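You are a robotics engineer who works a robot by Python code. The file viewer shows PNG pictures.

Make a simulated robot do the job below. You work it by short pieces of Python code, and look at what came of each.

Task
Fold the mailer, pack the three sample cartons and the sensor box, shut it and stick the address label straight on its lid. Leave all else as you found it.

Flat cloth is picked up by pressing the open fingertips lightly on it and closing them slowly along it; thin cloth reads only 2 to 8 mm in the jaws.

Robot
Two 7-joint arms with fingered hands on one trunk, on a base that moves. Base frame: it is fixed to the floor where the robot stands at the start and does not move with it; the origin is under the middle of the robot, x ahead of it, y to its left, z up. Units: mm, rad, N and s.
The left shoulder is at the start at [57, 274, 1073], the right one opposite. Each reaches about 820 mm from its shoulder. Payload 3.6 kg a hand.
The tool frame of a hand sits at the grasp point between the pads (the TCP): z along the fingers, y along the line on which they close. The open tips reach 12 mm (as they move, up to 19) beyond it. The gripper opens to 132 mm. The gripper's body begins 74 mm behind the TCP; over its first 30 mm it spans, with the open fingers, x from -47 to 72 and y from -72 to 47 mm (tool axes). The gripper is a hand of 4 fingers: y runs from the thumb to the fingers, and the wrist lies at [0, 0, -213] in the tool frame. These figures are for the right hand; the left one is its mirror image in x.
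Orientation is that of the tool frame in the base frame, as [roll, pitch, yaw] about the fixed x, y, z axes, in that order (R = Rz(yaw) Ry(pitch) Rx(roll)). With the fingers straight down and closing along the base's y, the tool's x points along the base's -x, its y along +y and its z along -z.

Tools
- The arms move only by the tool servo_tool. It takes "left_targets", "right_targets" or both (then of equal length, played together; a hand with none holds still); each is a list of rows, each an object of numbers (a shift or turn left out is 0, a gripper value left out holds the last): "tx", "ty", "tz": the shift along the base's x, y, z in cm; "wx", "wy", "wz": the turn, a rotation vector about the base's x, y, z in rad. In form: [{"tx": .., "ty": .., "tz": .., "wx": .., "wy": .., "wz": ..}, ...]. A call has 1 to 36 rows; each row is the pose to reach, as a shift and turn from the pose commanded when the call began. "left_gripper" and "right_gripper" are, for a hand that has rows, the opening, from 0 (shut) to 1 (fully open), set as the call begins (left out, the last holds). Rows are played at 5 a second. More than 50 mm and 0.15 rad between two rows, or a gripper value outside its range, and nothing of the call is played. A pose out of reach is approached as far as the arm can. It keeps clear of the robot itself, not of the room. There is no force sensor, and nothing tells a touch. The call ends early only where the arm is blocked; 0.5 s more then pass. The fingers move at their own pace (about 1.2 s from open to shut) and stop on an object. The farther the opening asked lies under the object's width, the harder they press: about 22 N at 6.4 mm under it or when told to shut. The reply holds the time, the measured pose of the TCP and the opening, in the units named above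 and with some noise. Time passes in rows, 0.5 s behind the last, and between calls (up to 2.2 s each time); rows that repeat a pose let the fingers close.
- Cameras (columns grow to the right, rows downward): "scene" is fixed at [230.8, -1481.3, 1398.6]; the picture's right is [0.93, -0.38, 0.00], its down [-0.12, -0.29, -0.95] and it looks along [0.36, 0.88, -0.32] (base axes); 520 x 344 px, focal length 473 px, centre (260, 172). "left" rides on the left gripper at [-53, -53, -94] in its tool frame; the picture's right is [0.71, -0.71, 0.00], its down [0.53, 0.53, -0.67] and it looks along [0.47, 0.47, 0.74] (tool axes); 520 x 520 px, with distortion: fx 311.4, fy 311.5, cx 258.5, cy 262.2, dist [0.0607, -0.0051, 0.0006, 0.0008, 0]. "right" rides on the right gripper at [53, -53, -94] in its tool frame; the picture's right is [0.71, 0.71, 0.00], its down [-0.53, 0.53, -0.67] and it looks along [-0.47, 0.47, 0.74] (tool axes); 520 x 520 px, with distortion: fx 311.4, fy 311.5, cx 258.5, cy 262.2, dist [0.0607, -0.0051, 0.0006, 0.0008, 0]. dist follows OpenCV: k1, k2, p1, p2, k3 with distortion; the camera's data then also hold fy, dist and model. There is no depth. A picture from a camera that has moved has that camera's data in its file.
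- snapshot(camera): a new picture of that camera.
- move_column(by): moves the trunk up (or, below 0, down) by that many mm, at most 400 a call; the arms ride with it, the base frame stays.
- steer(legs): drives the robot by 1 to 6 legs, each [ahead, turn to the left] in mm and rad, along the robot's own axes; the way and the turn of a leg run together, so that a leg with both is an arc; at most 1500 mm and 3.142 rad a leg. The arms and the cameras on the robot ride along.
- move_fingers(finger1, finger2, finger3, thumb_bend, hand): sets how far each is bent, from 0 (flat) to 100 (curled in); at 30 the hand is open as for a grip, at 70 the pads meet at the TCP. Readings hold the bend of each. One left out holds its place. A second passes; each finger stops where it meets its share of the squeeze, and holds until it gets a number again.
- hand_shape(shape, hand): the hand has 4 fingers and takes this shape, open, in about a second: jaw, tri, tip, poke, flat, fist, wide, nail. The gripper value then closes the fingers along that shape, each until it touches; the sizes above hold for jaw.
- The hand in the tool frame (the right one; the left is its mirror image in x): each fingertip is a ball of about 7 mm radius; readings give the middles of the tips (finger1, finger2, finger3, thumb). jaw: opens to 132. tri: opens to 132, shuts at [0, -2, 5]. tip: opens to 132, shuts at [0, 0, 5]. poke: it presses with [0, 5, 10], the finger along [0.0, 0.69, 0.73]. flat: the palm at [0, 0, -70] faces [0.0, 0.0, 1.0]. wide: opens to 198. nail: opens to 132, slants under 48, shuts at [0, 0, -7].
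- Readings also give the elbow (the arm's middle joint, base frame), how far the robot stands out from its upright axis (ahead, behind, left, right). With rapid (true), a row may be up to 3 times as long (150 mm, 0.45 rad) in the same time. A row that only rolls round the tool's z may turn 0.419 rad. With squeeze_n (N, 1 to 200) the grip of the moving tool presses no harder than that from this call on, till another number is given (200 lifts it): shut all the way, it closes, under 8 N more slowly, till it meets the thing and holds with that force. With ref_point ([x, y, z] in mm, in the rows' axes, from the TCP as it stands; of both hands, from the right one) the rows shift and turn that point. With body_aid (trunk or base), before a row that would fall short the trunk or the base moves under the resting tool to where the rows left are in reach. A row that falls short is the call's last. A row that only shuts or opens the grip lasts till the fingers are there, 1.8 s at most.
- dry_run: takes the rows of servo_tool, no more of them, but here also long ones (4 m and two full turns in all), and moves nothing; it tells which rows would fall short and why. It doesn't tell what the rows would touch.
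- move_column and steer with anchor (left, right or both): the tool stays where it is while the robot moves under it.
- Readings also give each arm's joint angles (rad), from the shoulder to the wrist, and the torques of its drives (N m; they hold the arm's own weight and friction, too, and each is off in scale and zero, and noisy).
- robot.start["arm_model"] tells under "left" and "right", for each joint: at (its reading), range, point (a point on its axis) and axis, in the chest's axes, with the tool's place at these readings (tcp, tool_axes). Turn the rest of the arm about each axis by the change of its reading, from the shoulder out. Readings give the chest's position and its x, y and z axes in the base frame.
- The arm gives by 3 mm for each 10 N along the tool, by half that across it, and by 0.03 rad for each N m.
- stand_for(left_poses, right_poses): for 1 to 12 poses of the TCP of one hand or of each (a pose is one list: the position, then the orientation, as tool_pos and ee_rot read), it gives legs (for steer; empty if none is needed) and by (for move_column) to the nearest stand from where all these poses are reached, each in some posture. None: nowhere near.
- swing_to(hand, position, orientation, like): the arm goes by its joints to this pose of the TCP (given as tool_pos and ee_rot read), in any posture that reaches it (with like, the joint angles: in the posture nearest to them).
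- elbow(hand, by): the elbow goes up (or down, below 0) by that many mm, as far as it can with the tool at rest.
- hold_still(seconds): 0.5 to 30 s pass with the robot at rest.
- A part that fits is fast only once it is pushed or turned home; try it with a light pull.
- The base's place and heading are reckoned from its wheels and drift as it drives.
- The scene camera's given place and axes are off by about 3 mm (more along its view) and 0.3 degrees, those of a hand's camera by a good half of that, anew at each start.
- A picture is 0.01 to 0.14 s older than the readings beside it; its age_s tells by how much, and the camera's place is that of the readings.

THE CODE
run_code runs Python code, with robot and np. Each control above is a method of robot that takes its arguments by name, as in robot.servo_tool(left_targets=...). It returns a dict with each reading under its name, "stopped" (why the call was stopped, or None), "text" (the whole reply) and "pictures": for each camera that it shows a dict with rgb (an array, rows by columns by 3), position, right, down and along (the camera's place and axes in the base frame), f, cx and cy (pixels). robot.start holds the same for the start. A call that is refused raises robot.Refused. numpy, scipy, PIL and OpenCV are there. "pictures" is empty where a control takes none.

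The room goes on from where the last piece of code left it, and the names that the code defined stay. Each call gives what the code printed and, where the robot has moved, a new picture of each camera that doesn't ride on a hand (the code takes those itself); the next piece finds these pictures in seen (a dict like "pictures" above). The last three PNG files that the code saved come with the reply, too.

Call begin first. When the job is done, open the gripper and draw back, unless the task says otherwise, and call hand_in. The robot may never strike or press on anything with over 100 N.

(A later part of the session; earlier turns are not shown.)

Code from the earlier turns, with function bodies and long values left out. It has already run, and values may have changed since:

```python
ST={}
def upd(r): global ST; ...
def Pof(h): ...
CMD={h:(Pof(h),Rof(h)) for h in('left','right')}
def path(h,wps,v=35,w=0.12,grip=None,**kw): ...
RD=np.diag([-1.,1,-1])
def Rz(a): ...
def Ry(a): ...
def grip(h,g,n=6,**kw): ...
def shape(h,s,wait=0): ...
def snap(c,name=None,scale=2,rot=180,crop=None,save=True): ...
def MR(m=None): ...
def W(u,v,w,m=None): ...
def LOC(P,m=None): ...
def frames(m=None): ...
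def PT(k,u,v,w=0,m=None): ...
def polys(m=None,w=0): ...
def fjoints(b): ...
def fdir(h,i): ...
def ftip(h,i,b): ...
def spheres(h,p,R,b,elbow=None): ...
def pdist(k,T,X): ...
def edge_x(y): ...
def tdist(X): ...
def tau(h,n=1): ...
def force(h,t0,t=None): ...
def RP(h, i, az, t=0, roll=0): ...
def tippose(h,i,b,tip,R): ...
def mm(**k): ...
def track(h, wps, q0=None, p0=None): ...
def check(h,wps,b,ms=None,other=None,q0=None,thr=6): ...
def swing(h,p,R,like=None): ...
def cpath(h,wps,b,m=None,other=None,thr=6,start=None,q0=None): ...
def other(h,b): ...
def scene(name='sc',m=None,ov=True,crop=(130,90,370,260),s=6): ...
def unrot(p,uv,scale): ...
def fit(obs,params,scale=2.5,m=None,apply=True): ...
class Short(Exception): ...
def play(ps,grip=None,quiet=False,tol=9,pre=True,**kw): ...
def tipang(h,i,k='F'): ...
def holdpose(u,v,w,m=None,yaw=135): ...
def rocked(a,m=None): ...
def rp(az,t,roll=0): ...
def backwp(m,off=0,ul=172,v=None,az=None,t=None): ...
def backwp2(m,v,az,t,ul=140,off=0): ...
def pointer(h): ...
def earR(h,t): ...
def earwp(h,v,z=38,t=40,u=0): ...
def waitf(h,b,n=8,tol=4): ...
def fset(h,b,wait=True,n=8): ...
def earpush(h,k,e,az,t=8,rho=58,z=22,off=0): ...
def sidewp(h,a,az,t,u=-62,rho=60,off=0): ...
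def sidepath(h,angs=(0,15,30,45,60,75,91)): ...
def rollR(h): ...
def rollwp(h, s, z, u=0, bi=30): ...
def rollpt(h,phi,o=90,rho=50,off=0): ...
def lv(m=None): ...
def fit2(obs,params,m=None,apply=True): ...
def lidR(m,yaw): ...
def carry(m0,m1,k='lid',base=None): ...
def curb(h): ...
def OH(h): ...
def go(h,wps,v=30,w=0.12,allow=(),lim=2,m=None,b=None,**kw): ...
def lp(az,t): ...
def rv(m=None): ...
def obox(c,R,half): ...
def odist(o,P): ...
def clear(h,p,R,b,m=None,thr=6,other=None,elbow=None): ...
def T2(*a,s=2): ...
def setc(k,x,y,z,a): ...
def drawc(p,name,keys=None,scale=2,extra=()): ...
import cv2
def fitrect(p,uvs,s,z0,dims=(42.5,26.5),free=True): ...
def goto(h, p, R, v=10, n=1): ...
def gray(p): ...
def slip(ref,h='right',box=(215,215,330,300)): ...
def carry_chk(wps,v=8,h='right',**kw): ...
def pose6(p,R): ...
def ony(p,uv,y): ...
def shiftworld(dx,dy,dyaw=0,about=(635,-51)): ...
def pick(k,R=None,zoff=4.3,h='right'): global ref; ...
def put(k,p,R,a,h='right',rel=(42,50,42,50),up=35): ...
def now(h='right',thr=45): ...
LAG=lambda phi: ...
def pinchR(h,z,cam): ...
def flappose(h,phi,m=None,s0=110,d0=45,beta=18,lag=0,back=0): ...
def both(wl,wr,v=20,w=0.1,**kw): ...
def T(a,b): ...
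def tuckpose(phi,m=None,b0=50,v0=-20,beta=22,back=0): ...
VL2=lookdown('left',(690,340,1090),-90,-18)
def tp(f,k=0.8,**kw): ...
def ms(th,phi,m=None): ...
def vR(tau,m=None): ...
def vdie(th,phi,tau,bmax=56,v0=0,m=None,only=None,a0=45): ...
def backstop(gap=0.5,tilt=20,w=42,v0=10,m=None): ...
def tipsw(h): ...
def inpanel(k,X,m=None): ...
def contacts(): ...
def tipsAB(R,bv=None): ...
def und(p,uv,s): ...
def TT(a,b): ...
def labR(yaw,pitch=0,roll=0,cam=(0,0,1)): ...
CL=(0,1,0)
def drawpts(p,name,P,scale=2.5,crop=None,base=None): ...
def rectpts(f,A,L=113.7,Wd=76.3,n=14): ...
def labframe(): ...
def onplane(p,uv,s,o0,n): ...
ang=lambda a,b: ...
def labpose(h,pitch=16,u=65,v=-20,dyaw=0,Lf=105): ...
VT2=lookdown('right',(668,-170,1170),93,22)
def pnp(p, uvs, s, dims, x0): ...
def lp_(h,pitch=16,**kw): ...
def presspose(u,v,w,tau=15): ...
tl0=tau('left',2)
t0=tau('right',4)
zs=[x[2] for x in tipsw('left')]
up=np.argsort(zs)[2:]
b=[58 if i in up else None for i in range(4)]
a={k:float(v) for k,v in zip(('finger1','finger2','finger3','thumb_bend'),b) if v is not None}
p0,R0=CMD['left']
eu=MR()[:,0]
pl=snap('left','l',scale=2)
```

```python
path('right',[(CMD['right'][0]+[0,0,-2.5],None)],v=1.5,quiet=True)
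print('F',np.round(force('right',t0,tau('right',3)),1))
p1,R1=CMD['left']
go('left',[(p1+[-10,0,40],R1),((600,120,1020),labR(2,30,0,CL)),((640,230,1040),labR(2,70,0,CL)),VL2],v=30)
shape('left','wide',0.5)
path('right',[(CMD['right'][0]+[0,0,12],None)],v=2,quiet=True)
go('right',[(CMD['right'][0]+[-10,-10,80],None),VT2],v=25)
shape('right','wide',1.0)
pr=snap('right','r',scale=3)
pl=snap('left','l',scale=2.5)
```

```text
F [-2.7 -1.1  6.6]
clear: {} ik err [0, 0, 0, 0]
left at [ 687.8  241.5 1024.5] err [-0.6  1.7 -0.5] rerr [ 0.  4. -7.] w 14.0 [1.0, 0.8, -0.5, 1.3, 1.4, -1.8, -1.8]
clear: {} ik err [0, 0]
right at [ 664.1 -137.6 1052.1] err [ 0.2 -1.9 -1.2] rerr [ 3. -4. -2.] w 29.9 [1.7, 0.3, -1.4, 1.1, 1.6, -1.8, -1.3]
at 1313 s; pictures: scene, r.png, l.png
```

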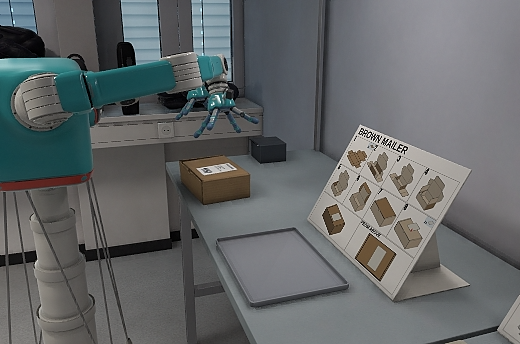

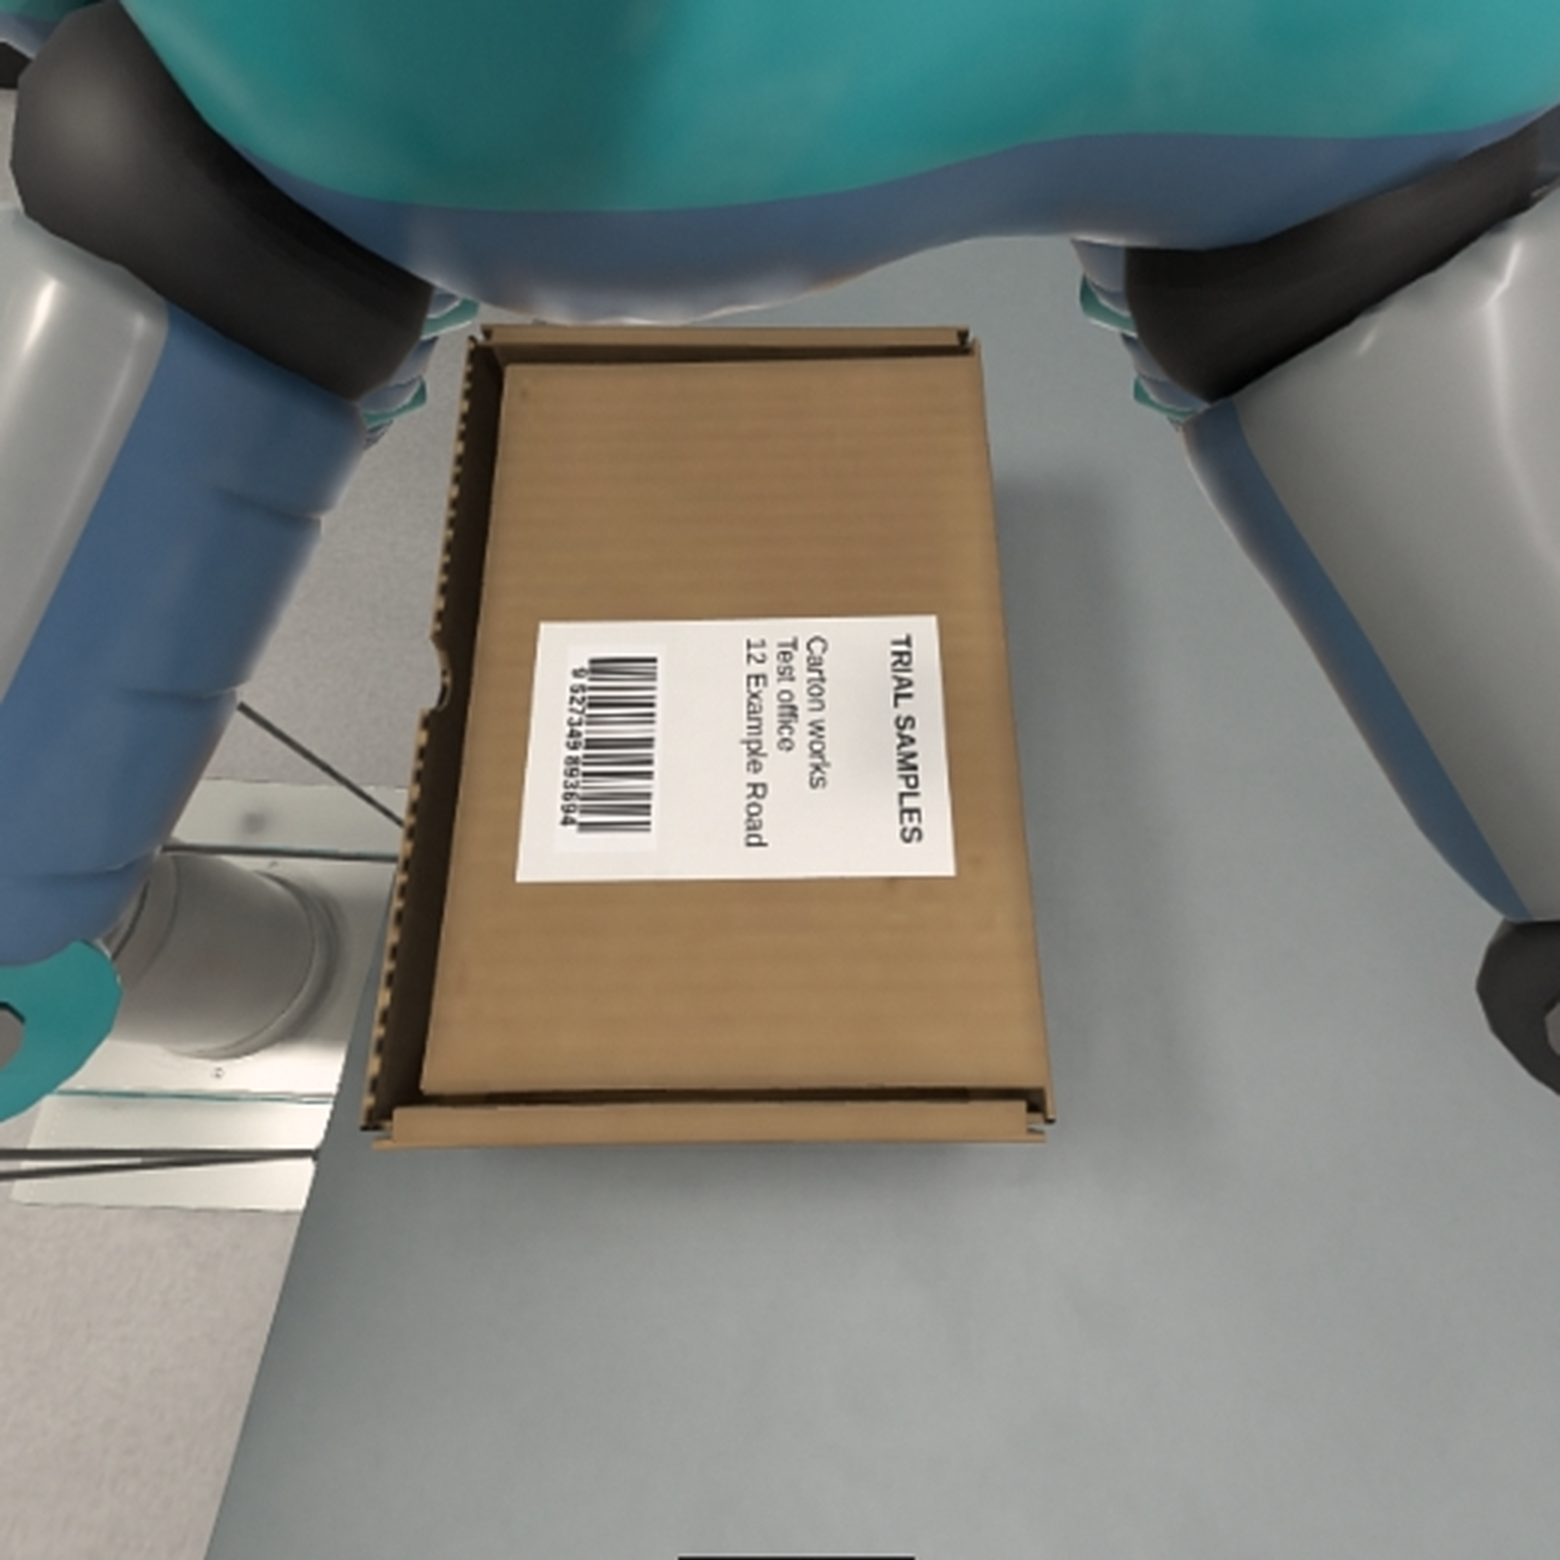

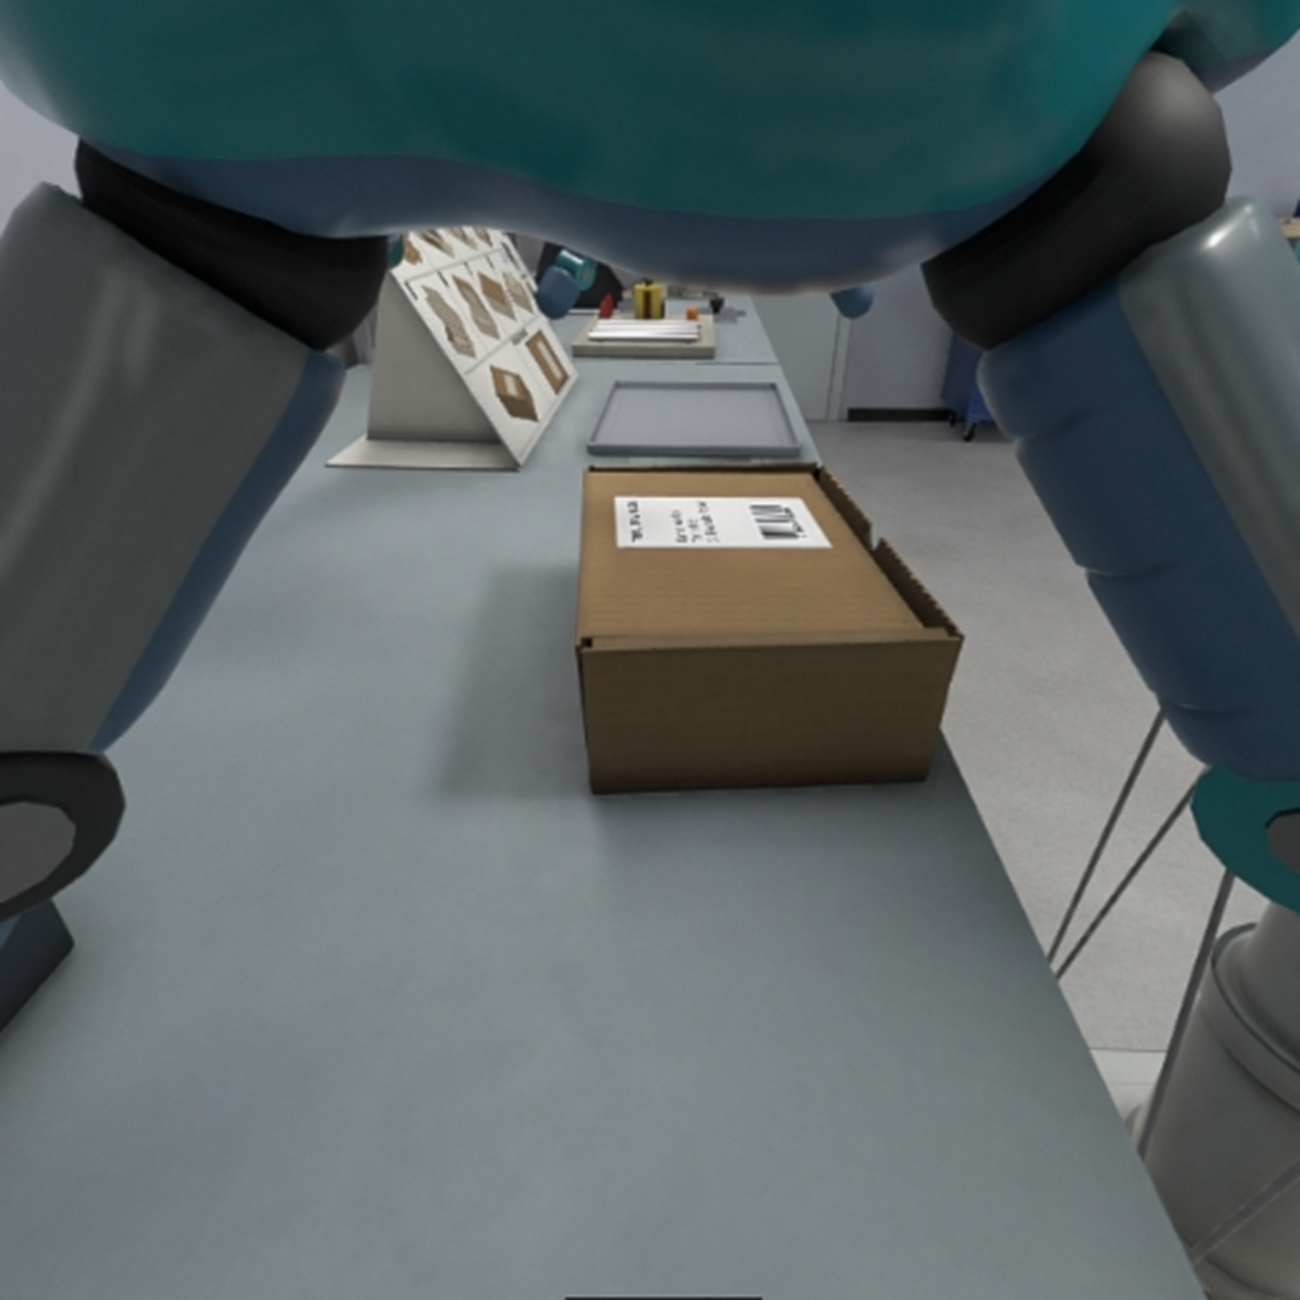

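```python
def labmeas(p,lab,lid,s=3):
    src=np.float32([und(p,q,s) for q in lid]); dst=np.float32([(75.5,110.5),(75.5,-110.5),(-75.5,-110.5),(-75.5,110.5)])
    H=cv2.getPerspectiveTransform(src,dst); q=cv2.perspectiveTransform(np.float32([[und(p,x,s) for x in lab]]),H)[0]
    d=q[0]+q[1]-q[2]-q[3]; e=q[0]+q[3]-q[1]-q[2]
    print(np.round(q,1).tolist(),'centre',q.mean(0).round(1),'angle',np.degrees(np.arctan2(d[1],d[0])).round(2),(np.degrees(np.arctan2(e[1],e[0]))-90).round(2))
labmeas(pr,[(936,615),(955,875),(516,882),(541,622)],[(981,354),(1048,1087),(421,1093),(505,366)])
shape('right','jaw',0.5); fset('right',[52]*4); upd(robot.hold_still(seconds=1.5))
TIP0=ST['right_fingertips']; print(TIP0)
Rp=MR()@Ry(-1.3)@Rz(45)@RD
def lidw(u): return 74.4+(u-81)*0.02
def press(u,v,Fm=11,hold=2.0):
    go('right',[(W(u,v,lidw(u)+13+12),Rp)],v=12,quiet=True)
    path('right',[(W(u,v,lidw(u)+13+2.5),Rp)],v=2,quiet=True); t0=tau('right',3)
    for i in range(8):
        path('right',[(CMD['right'][0]+[0,0,-1.5],None)],v=1.5,quiet=True)
        F=force('right',t0,tau('right',2))
        if F[2]>Fm: break
    print('press',u,v,'cmd w',LOC(CMD['right'][0])[2].round(1),'w',LOC(Pof('right'))[2].round(1),'F',np.round(F,1))
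    upd(robot.hold_still(seconds=hold))
    path('right',[(W(u,v,lidw(u)+13+12),Rp)],v=3,quiet=True)
go('right',[(W(5,-30,150),Rp)],v=25)
press(5.5,-20.3)
pl=snap('left','l',scale=2.5); pr=snap('right','r',scale=2)
```

```text
[[56.5, 18.299999237060547], [57.0, -58.400001525878906], [-57.70000076293945, -58.599998474121094], [-57.29999923706055, 18.399999618530273]] centre [ -0.4 -20.1] angle 0.02 0.07
right bend [52.0, 52.0, 52.0, 52.0]
[[37.0, 0.4, 5.8], [-0.2, 35.8, 4.6], [-35.4, -0.1, 5.5], [0.5, -35.8, 5.3]]
clear: {} ik err [0]
right at [ 648.9  -85.6 1000.4] err [-0.   0.4 -2.3] rerr [-0. -0. -2.] w 36.7 [1.5, 0.4, -1.3, 1.3, 1.6, -1.5, -1.2]
clear: {} ik err [0]
press 5.5 -20.3 cmd w 80.9 w 86.3 F [ 0.2 -0.7 11.4]
at 1332 s; pictures: scene, l.png, r.png
```

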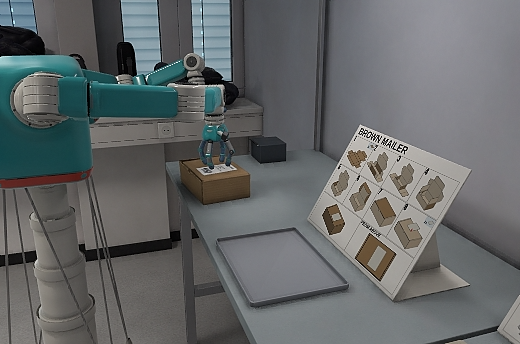

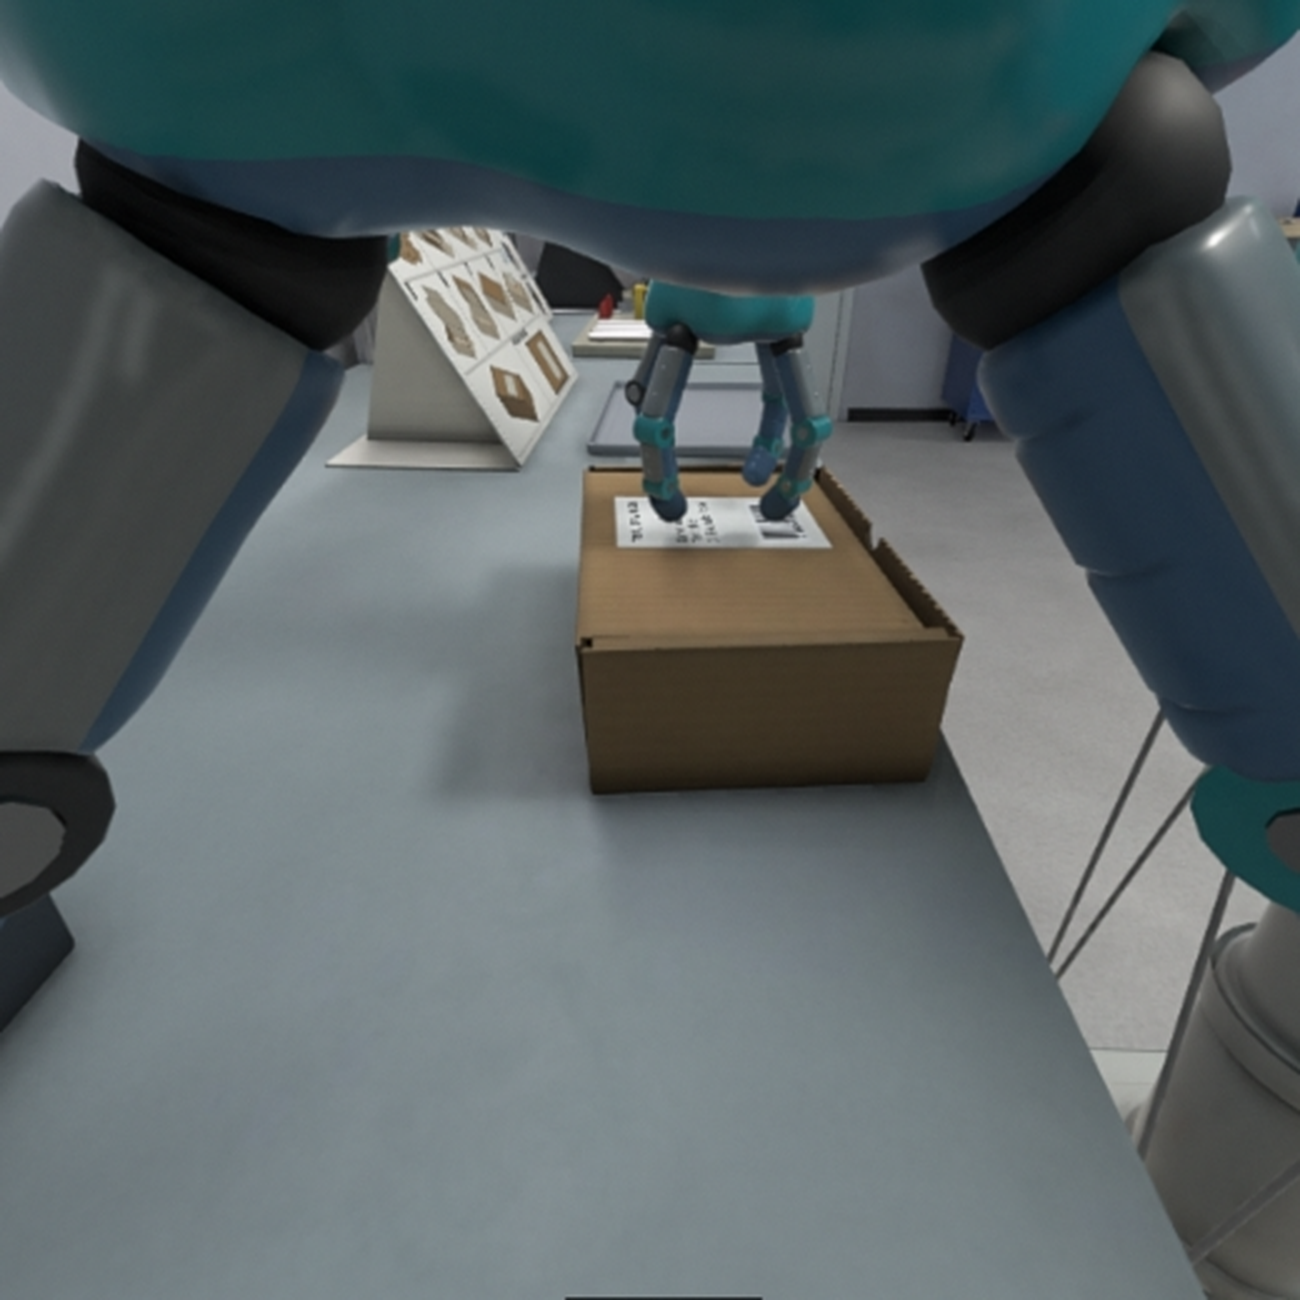

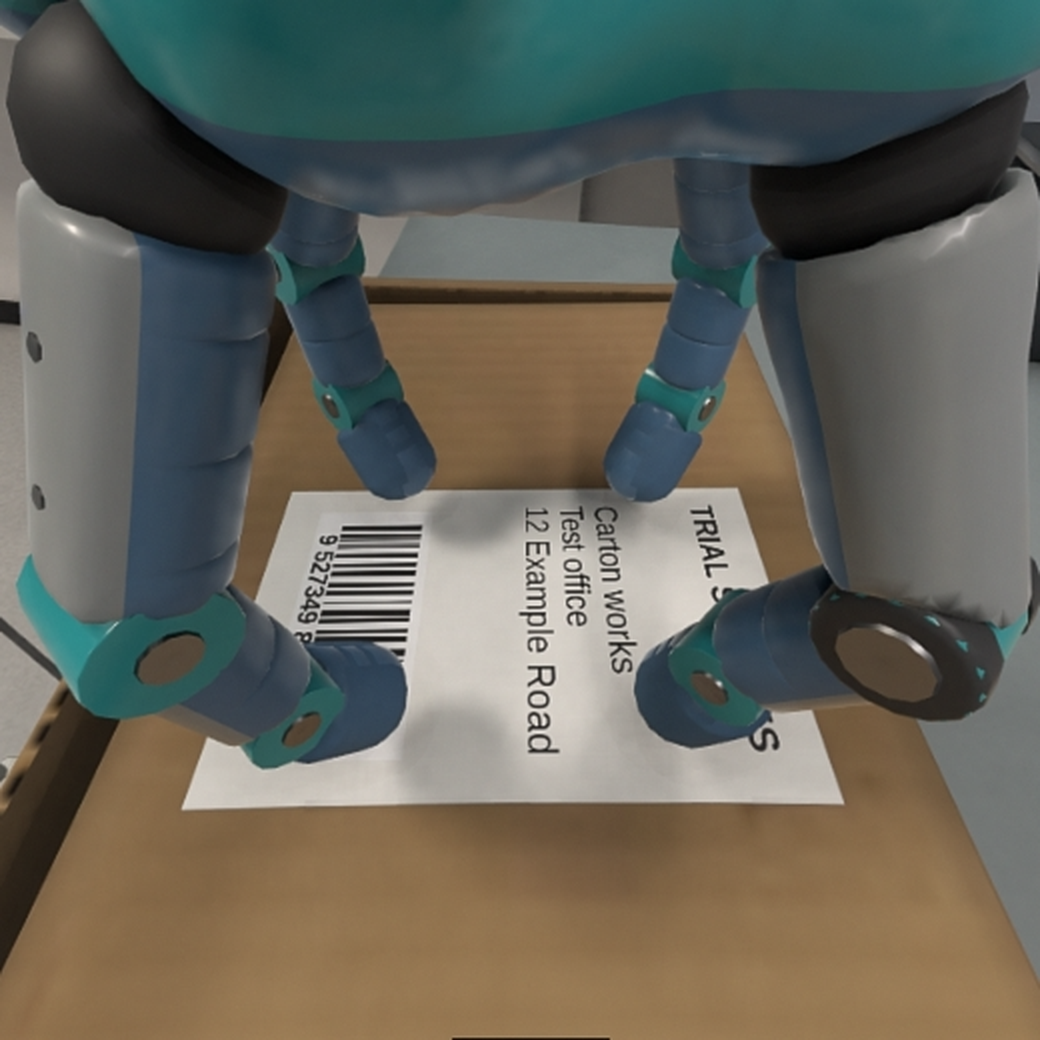

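```python
press(5.5+22,-20.3); press(5.5-22,-20.3)
fset('right',[64]*4); upd(robot.hold_still(seconds=1.0))
for u in (-30,5.5,41): press(u,-20.3,Fm=11,hold=1.5)
pl=snap('left','l',scale=2.5); pr=snap('right','r',scale=2)
```

```text
clear: {} ik err [0]
press 27.5 -20.3 cmd w 81.3 w 85.6 F [ 0.2 -0.4 11.9]
clear: {} ik err [0]
press -16.5 -20.3 cmd w 80.5 w 85.2 F [-0.8 -1.  11.6]
right bend [63.0, 63.0, 63.0, 64.0]
clear: {} ik err [0]
press -30 -20.3 cmd w 80.2 w 84.8 F [-0.4 -1.8 12.4]
clear: {} ik err [0]
press 5.5 -20.3 cmd w 82.4 w 86.5 F [ 1.1 -2.  12.5]
clear: {} ik err [0]
press 41 -20.3 cmd w 81.6 w 86.3 F [ 1.1  0.5 11.6]
at 1394 s; pictures: scene, l.png, r.png
```

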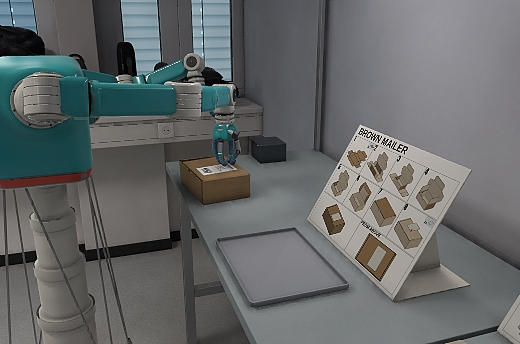

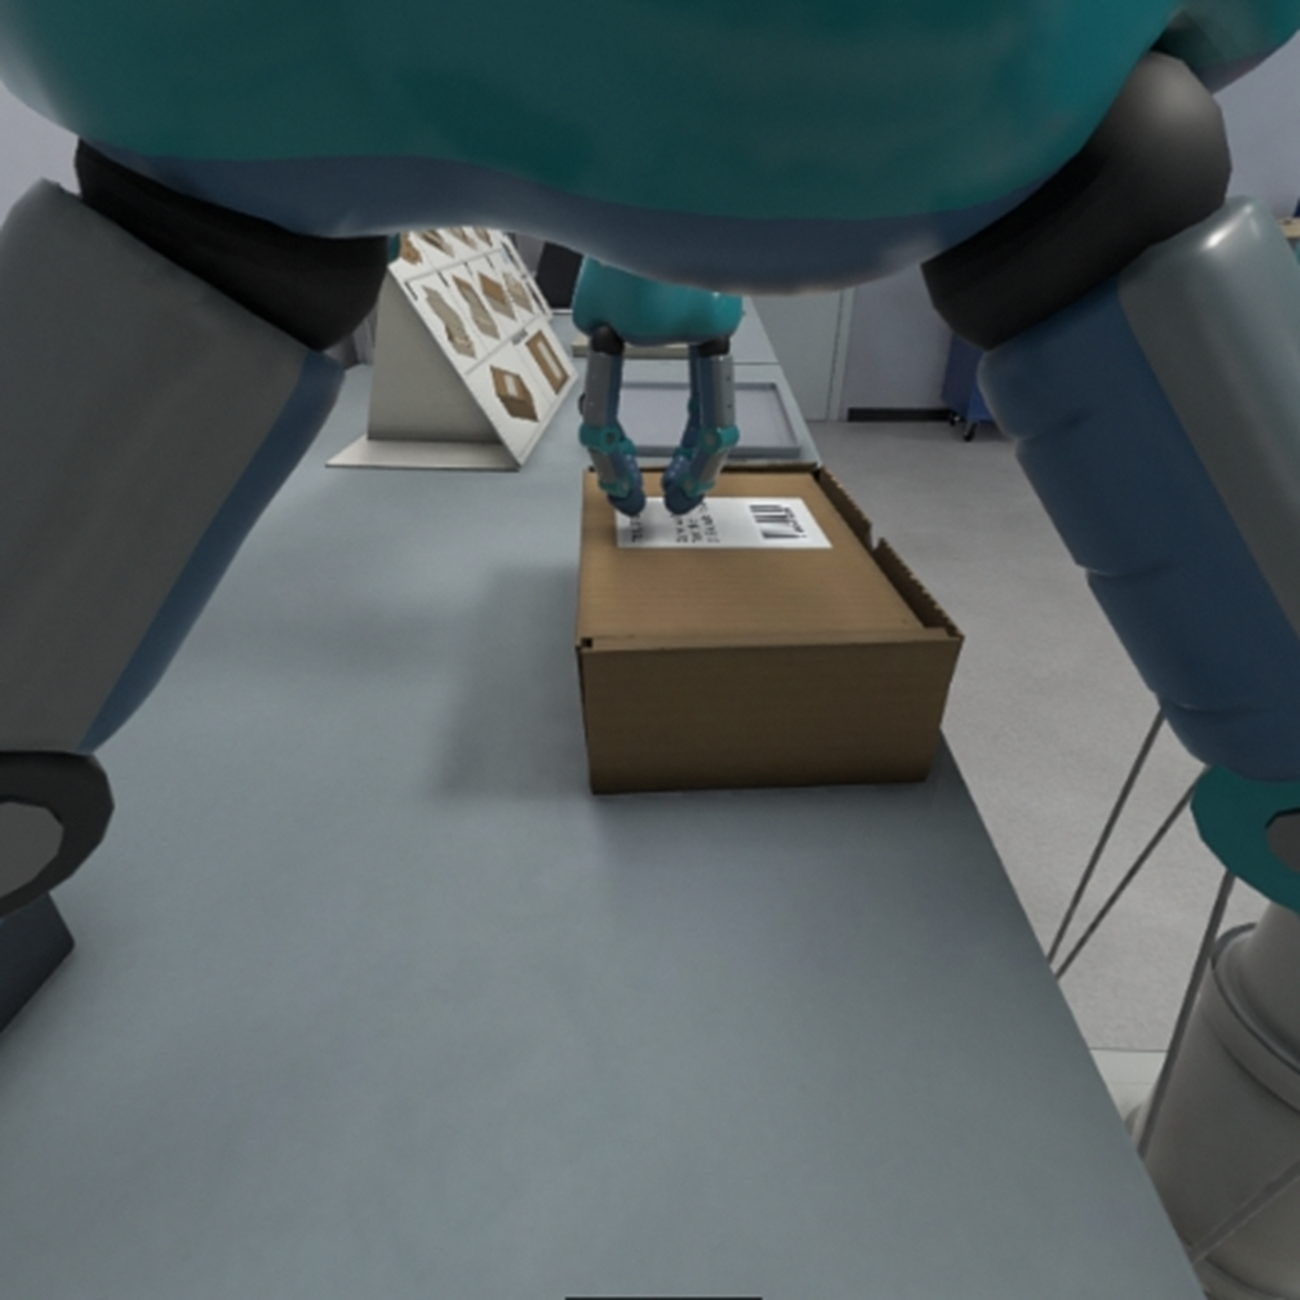

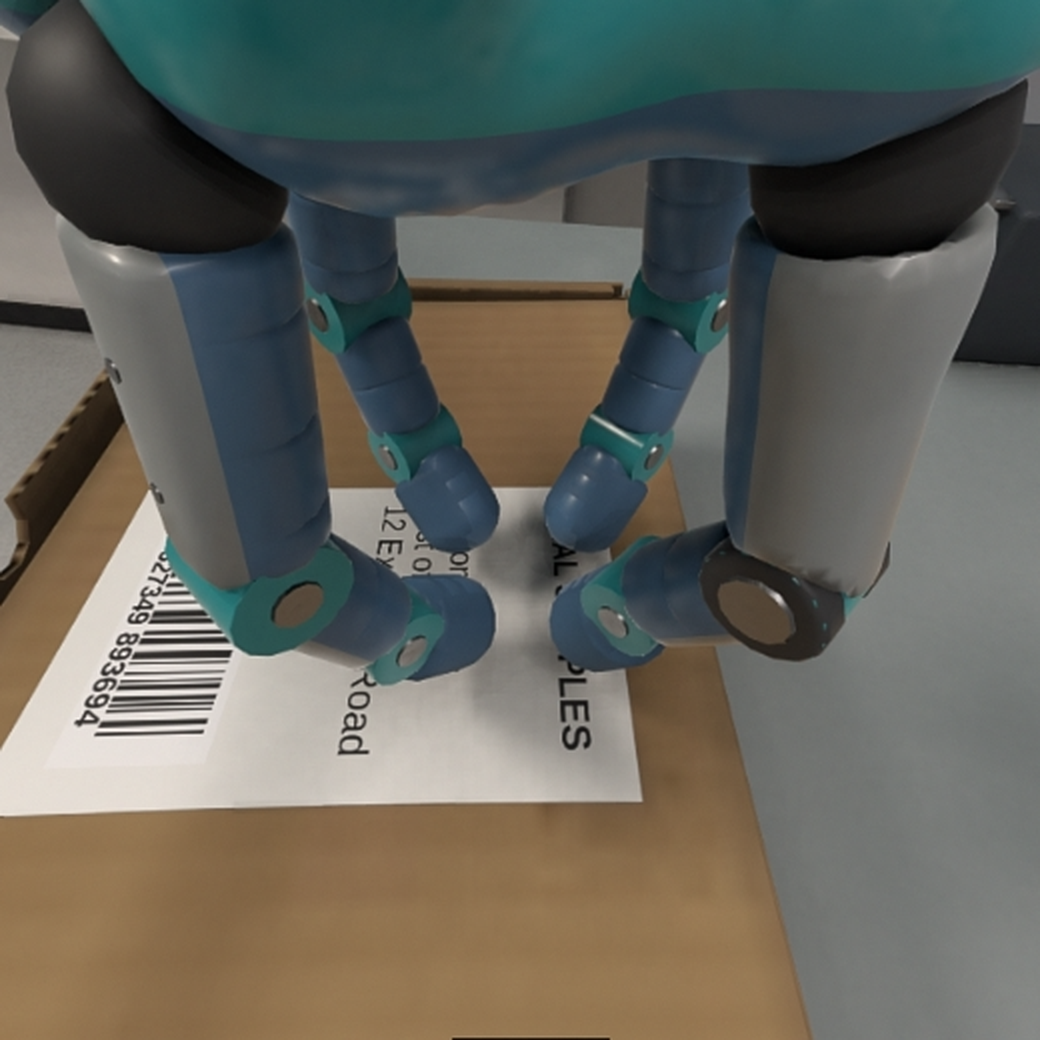

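```python
p,R=CMD['right']
print(np.round(p,1),np.round(R,2))
path('right',[(p+np.array([0,0,30]),R)],v=10)
path('right',[(p+np.array([0,0,100]),R)],v=25)
shape('right','jaw',0.5)
go('right',[VT2],v=25)
upd(robot.hold_still(seconds=1.0))
pr=snap('right','fin_r',3)
pl=snap('left','fin_l',2)
scene('fin_s',ov=False)
```

```text
[684.3 -74.4 951.3] [[-0.7 -0.7  0. ]
 [-0.7  0.7  0. ]
 [-0.  -0.  -1. ]]
right at [684.7 -73.2 979.6] err [ 0.4  1.2 -1.7] rerr [-1. -5. -1.] w 9.1 [1.5, 0.3, -1.3, 1.0, 1.5, -1.5, -1.4]
right at [ 686.7  -75.2 1051.1] err [ 2.4 -0.8 -0.2] rerr [-2. -0. -2.] w 9.1 [1.6, 0.3, -1.2, 1.0, 1.6, -1.6, -1.4]
clear: {} ik err [0]
right at [ 664.2 -134.7 1052.6] err [ 0.3  1.  -0.7] rerr [ 1. -1. -0.] w 131.6 [1.7, 0.3, -1.4, 1.1, 1.5, -1.8, -1.4]
at 1400 s; pictures: scene, fin_r.png, fin_l.png, fin_s.png
```

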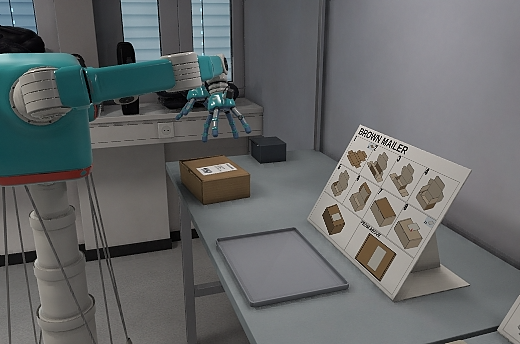

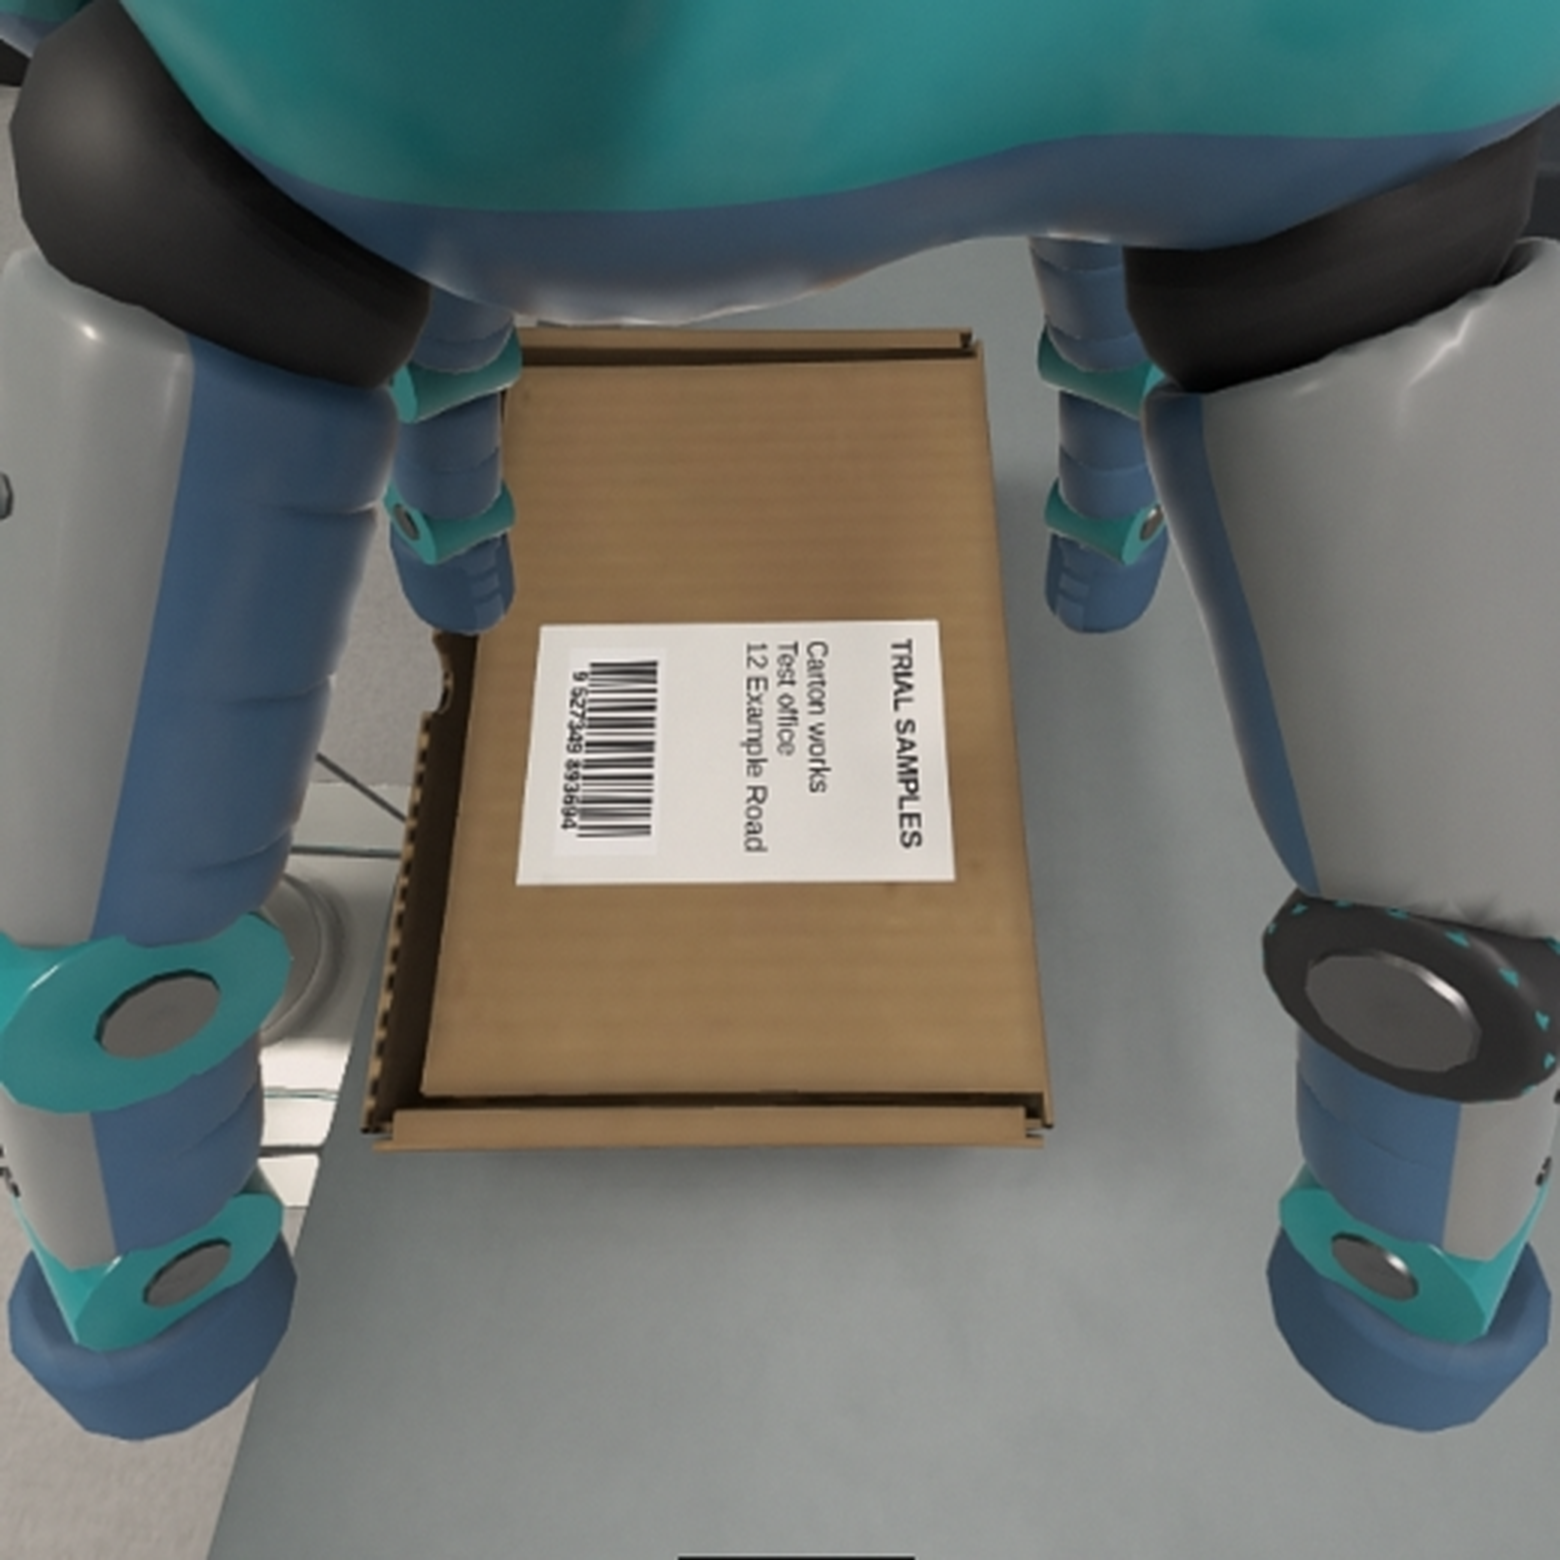

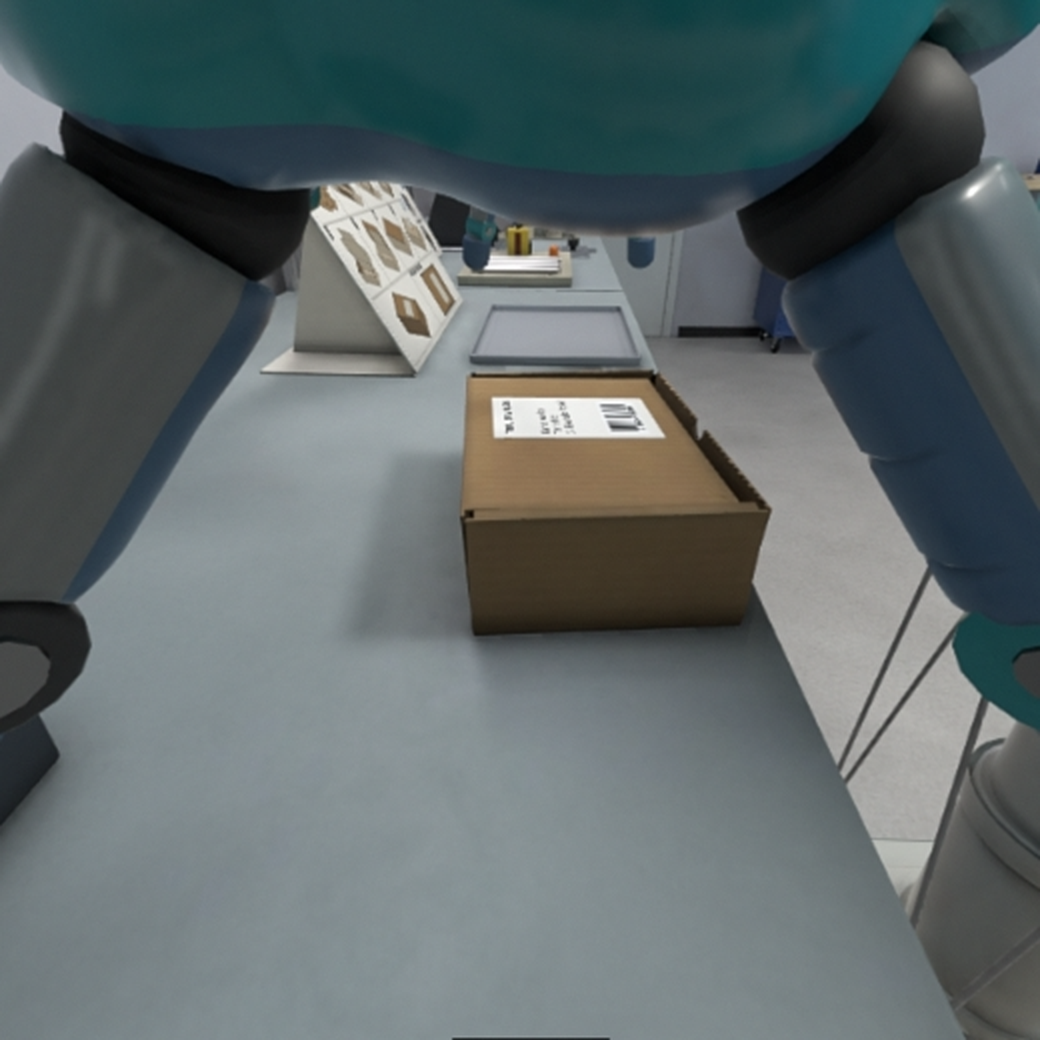

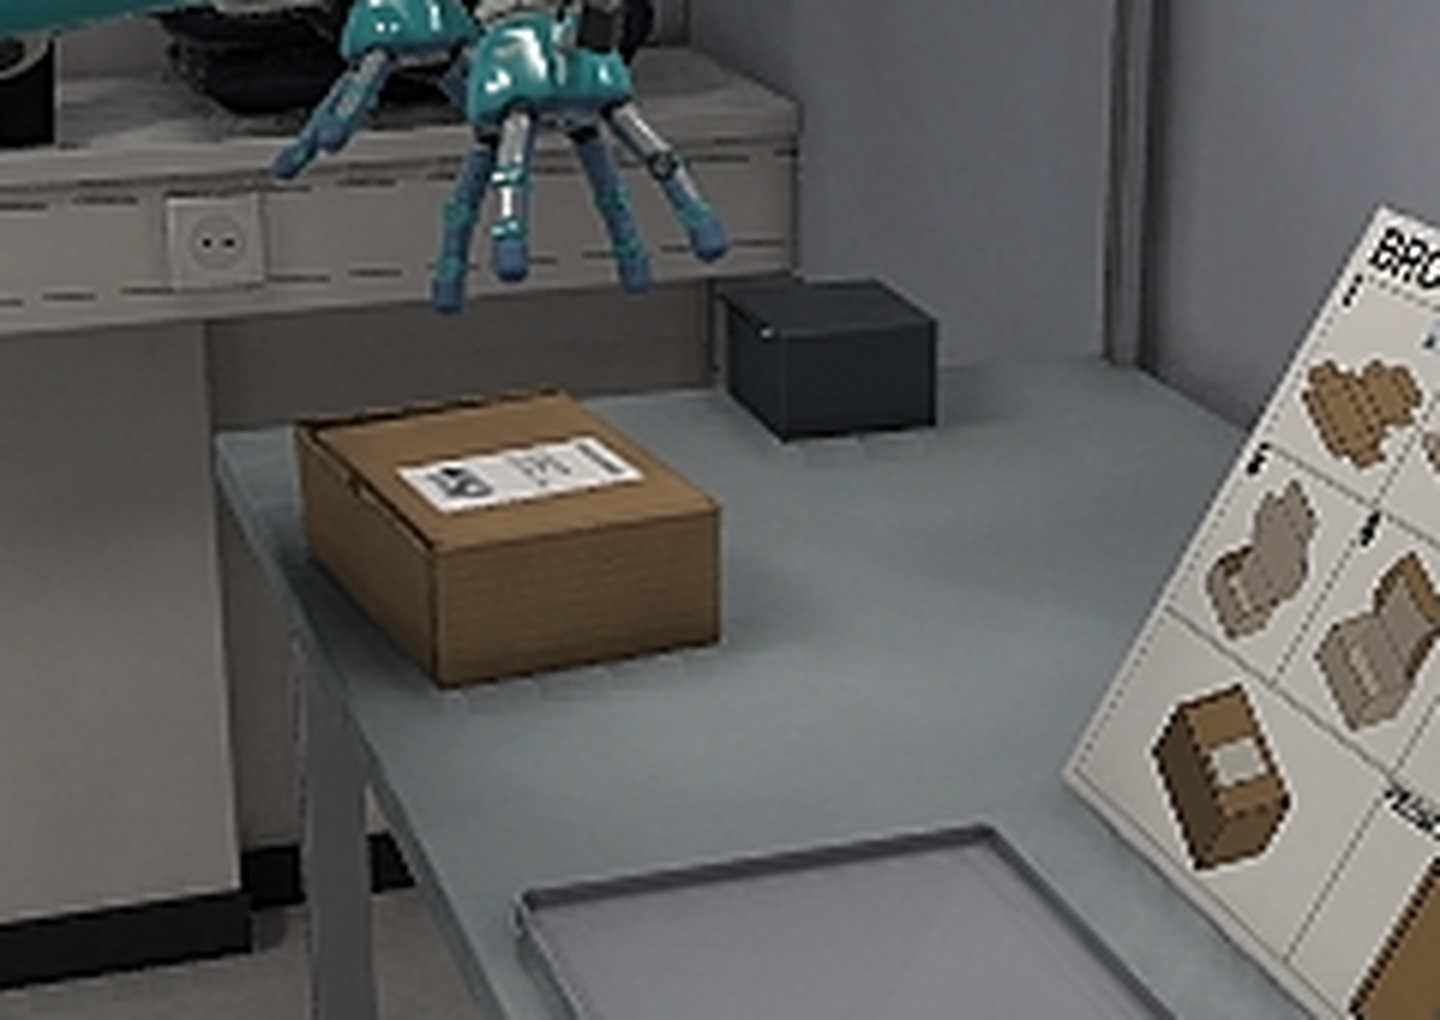

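```python
labmeas(pr,[(938,620),(955,880),(517,884),(541,626)],[(978,360),(1040,1092),(422,1093),(507,368)])
p,R=CMD['right']
path('right',[(p+np.array([0,0,40]),R)],v=25)
go('right',[((600,-330,1090),R)],v=30)
shape('left','jaw',0.5)
pL,RL=CMD['left']
go('left',[(pL+np.array([-60,20,60]),RL)],v=25)
grip('left',1.0); grip('right',1.0)
upd(robot.hold_still(seconds=5))
ps=snap('scene',save=False)
from PIL import Image
a=robot.start['pictures']['scene']['rgb']; b=ps['rgb']
im=Image.fromarray(np.vstack([a,b]).astype(np.uint8)).resize((520*2,344*4),Image.LANCZOS); im.save('cmp.png')
scene('fin_s2',ov=False)
```

```text
[[58.20000076293945, 18.5], [58.5, -58.29999923706055], [-57.5, -58.70000076293945], [-57.5, 17.899999618530273]] centre [  0.4 -20.2] angle 0.23 0.12
right at [ 664.6 -135.3 1091.2] err [ 0.7  0.4 -2.1] rerr [ 1. -1. -0.] w 131.6 [1.8, 0.3, -1.5, 1.1, 1.6, -1.8, -1.4]
clear: {} ik err [0]
right at [ 600.7 -328.3 1088.2] err [ 0.7  1.7 -1.8] rerr [ 1. -1. -0.] w 131.6 [1.7, 1.0, -1.6, 1.8, 1.7, -1.7, -1.3]
clear: {} ik err [0]
left at [ 629.3  259.2 1084. ] err [ 0.9 -0.6 -1. ] rerr [ 2. -1. -3.] w 131.8 [1.0, 1.1, -0.5, 1.6, 1.7, -1.8, -1.7]
at 1414 s; pictures: scene, cmp.png, fin_s2.png
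```

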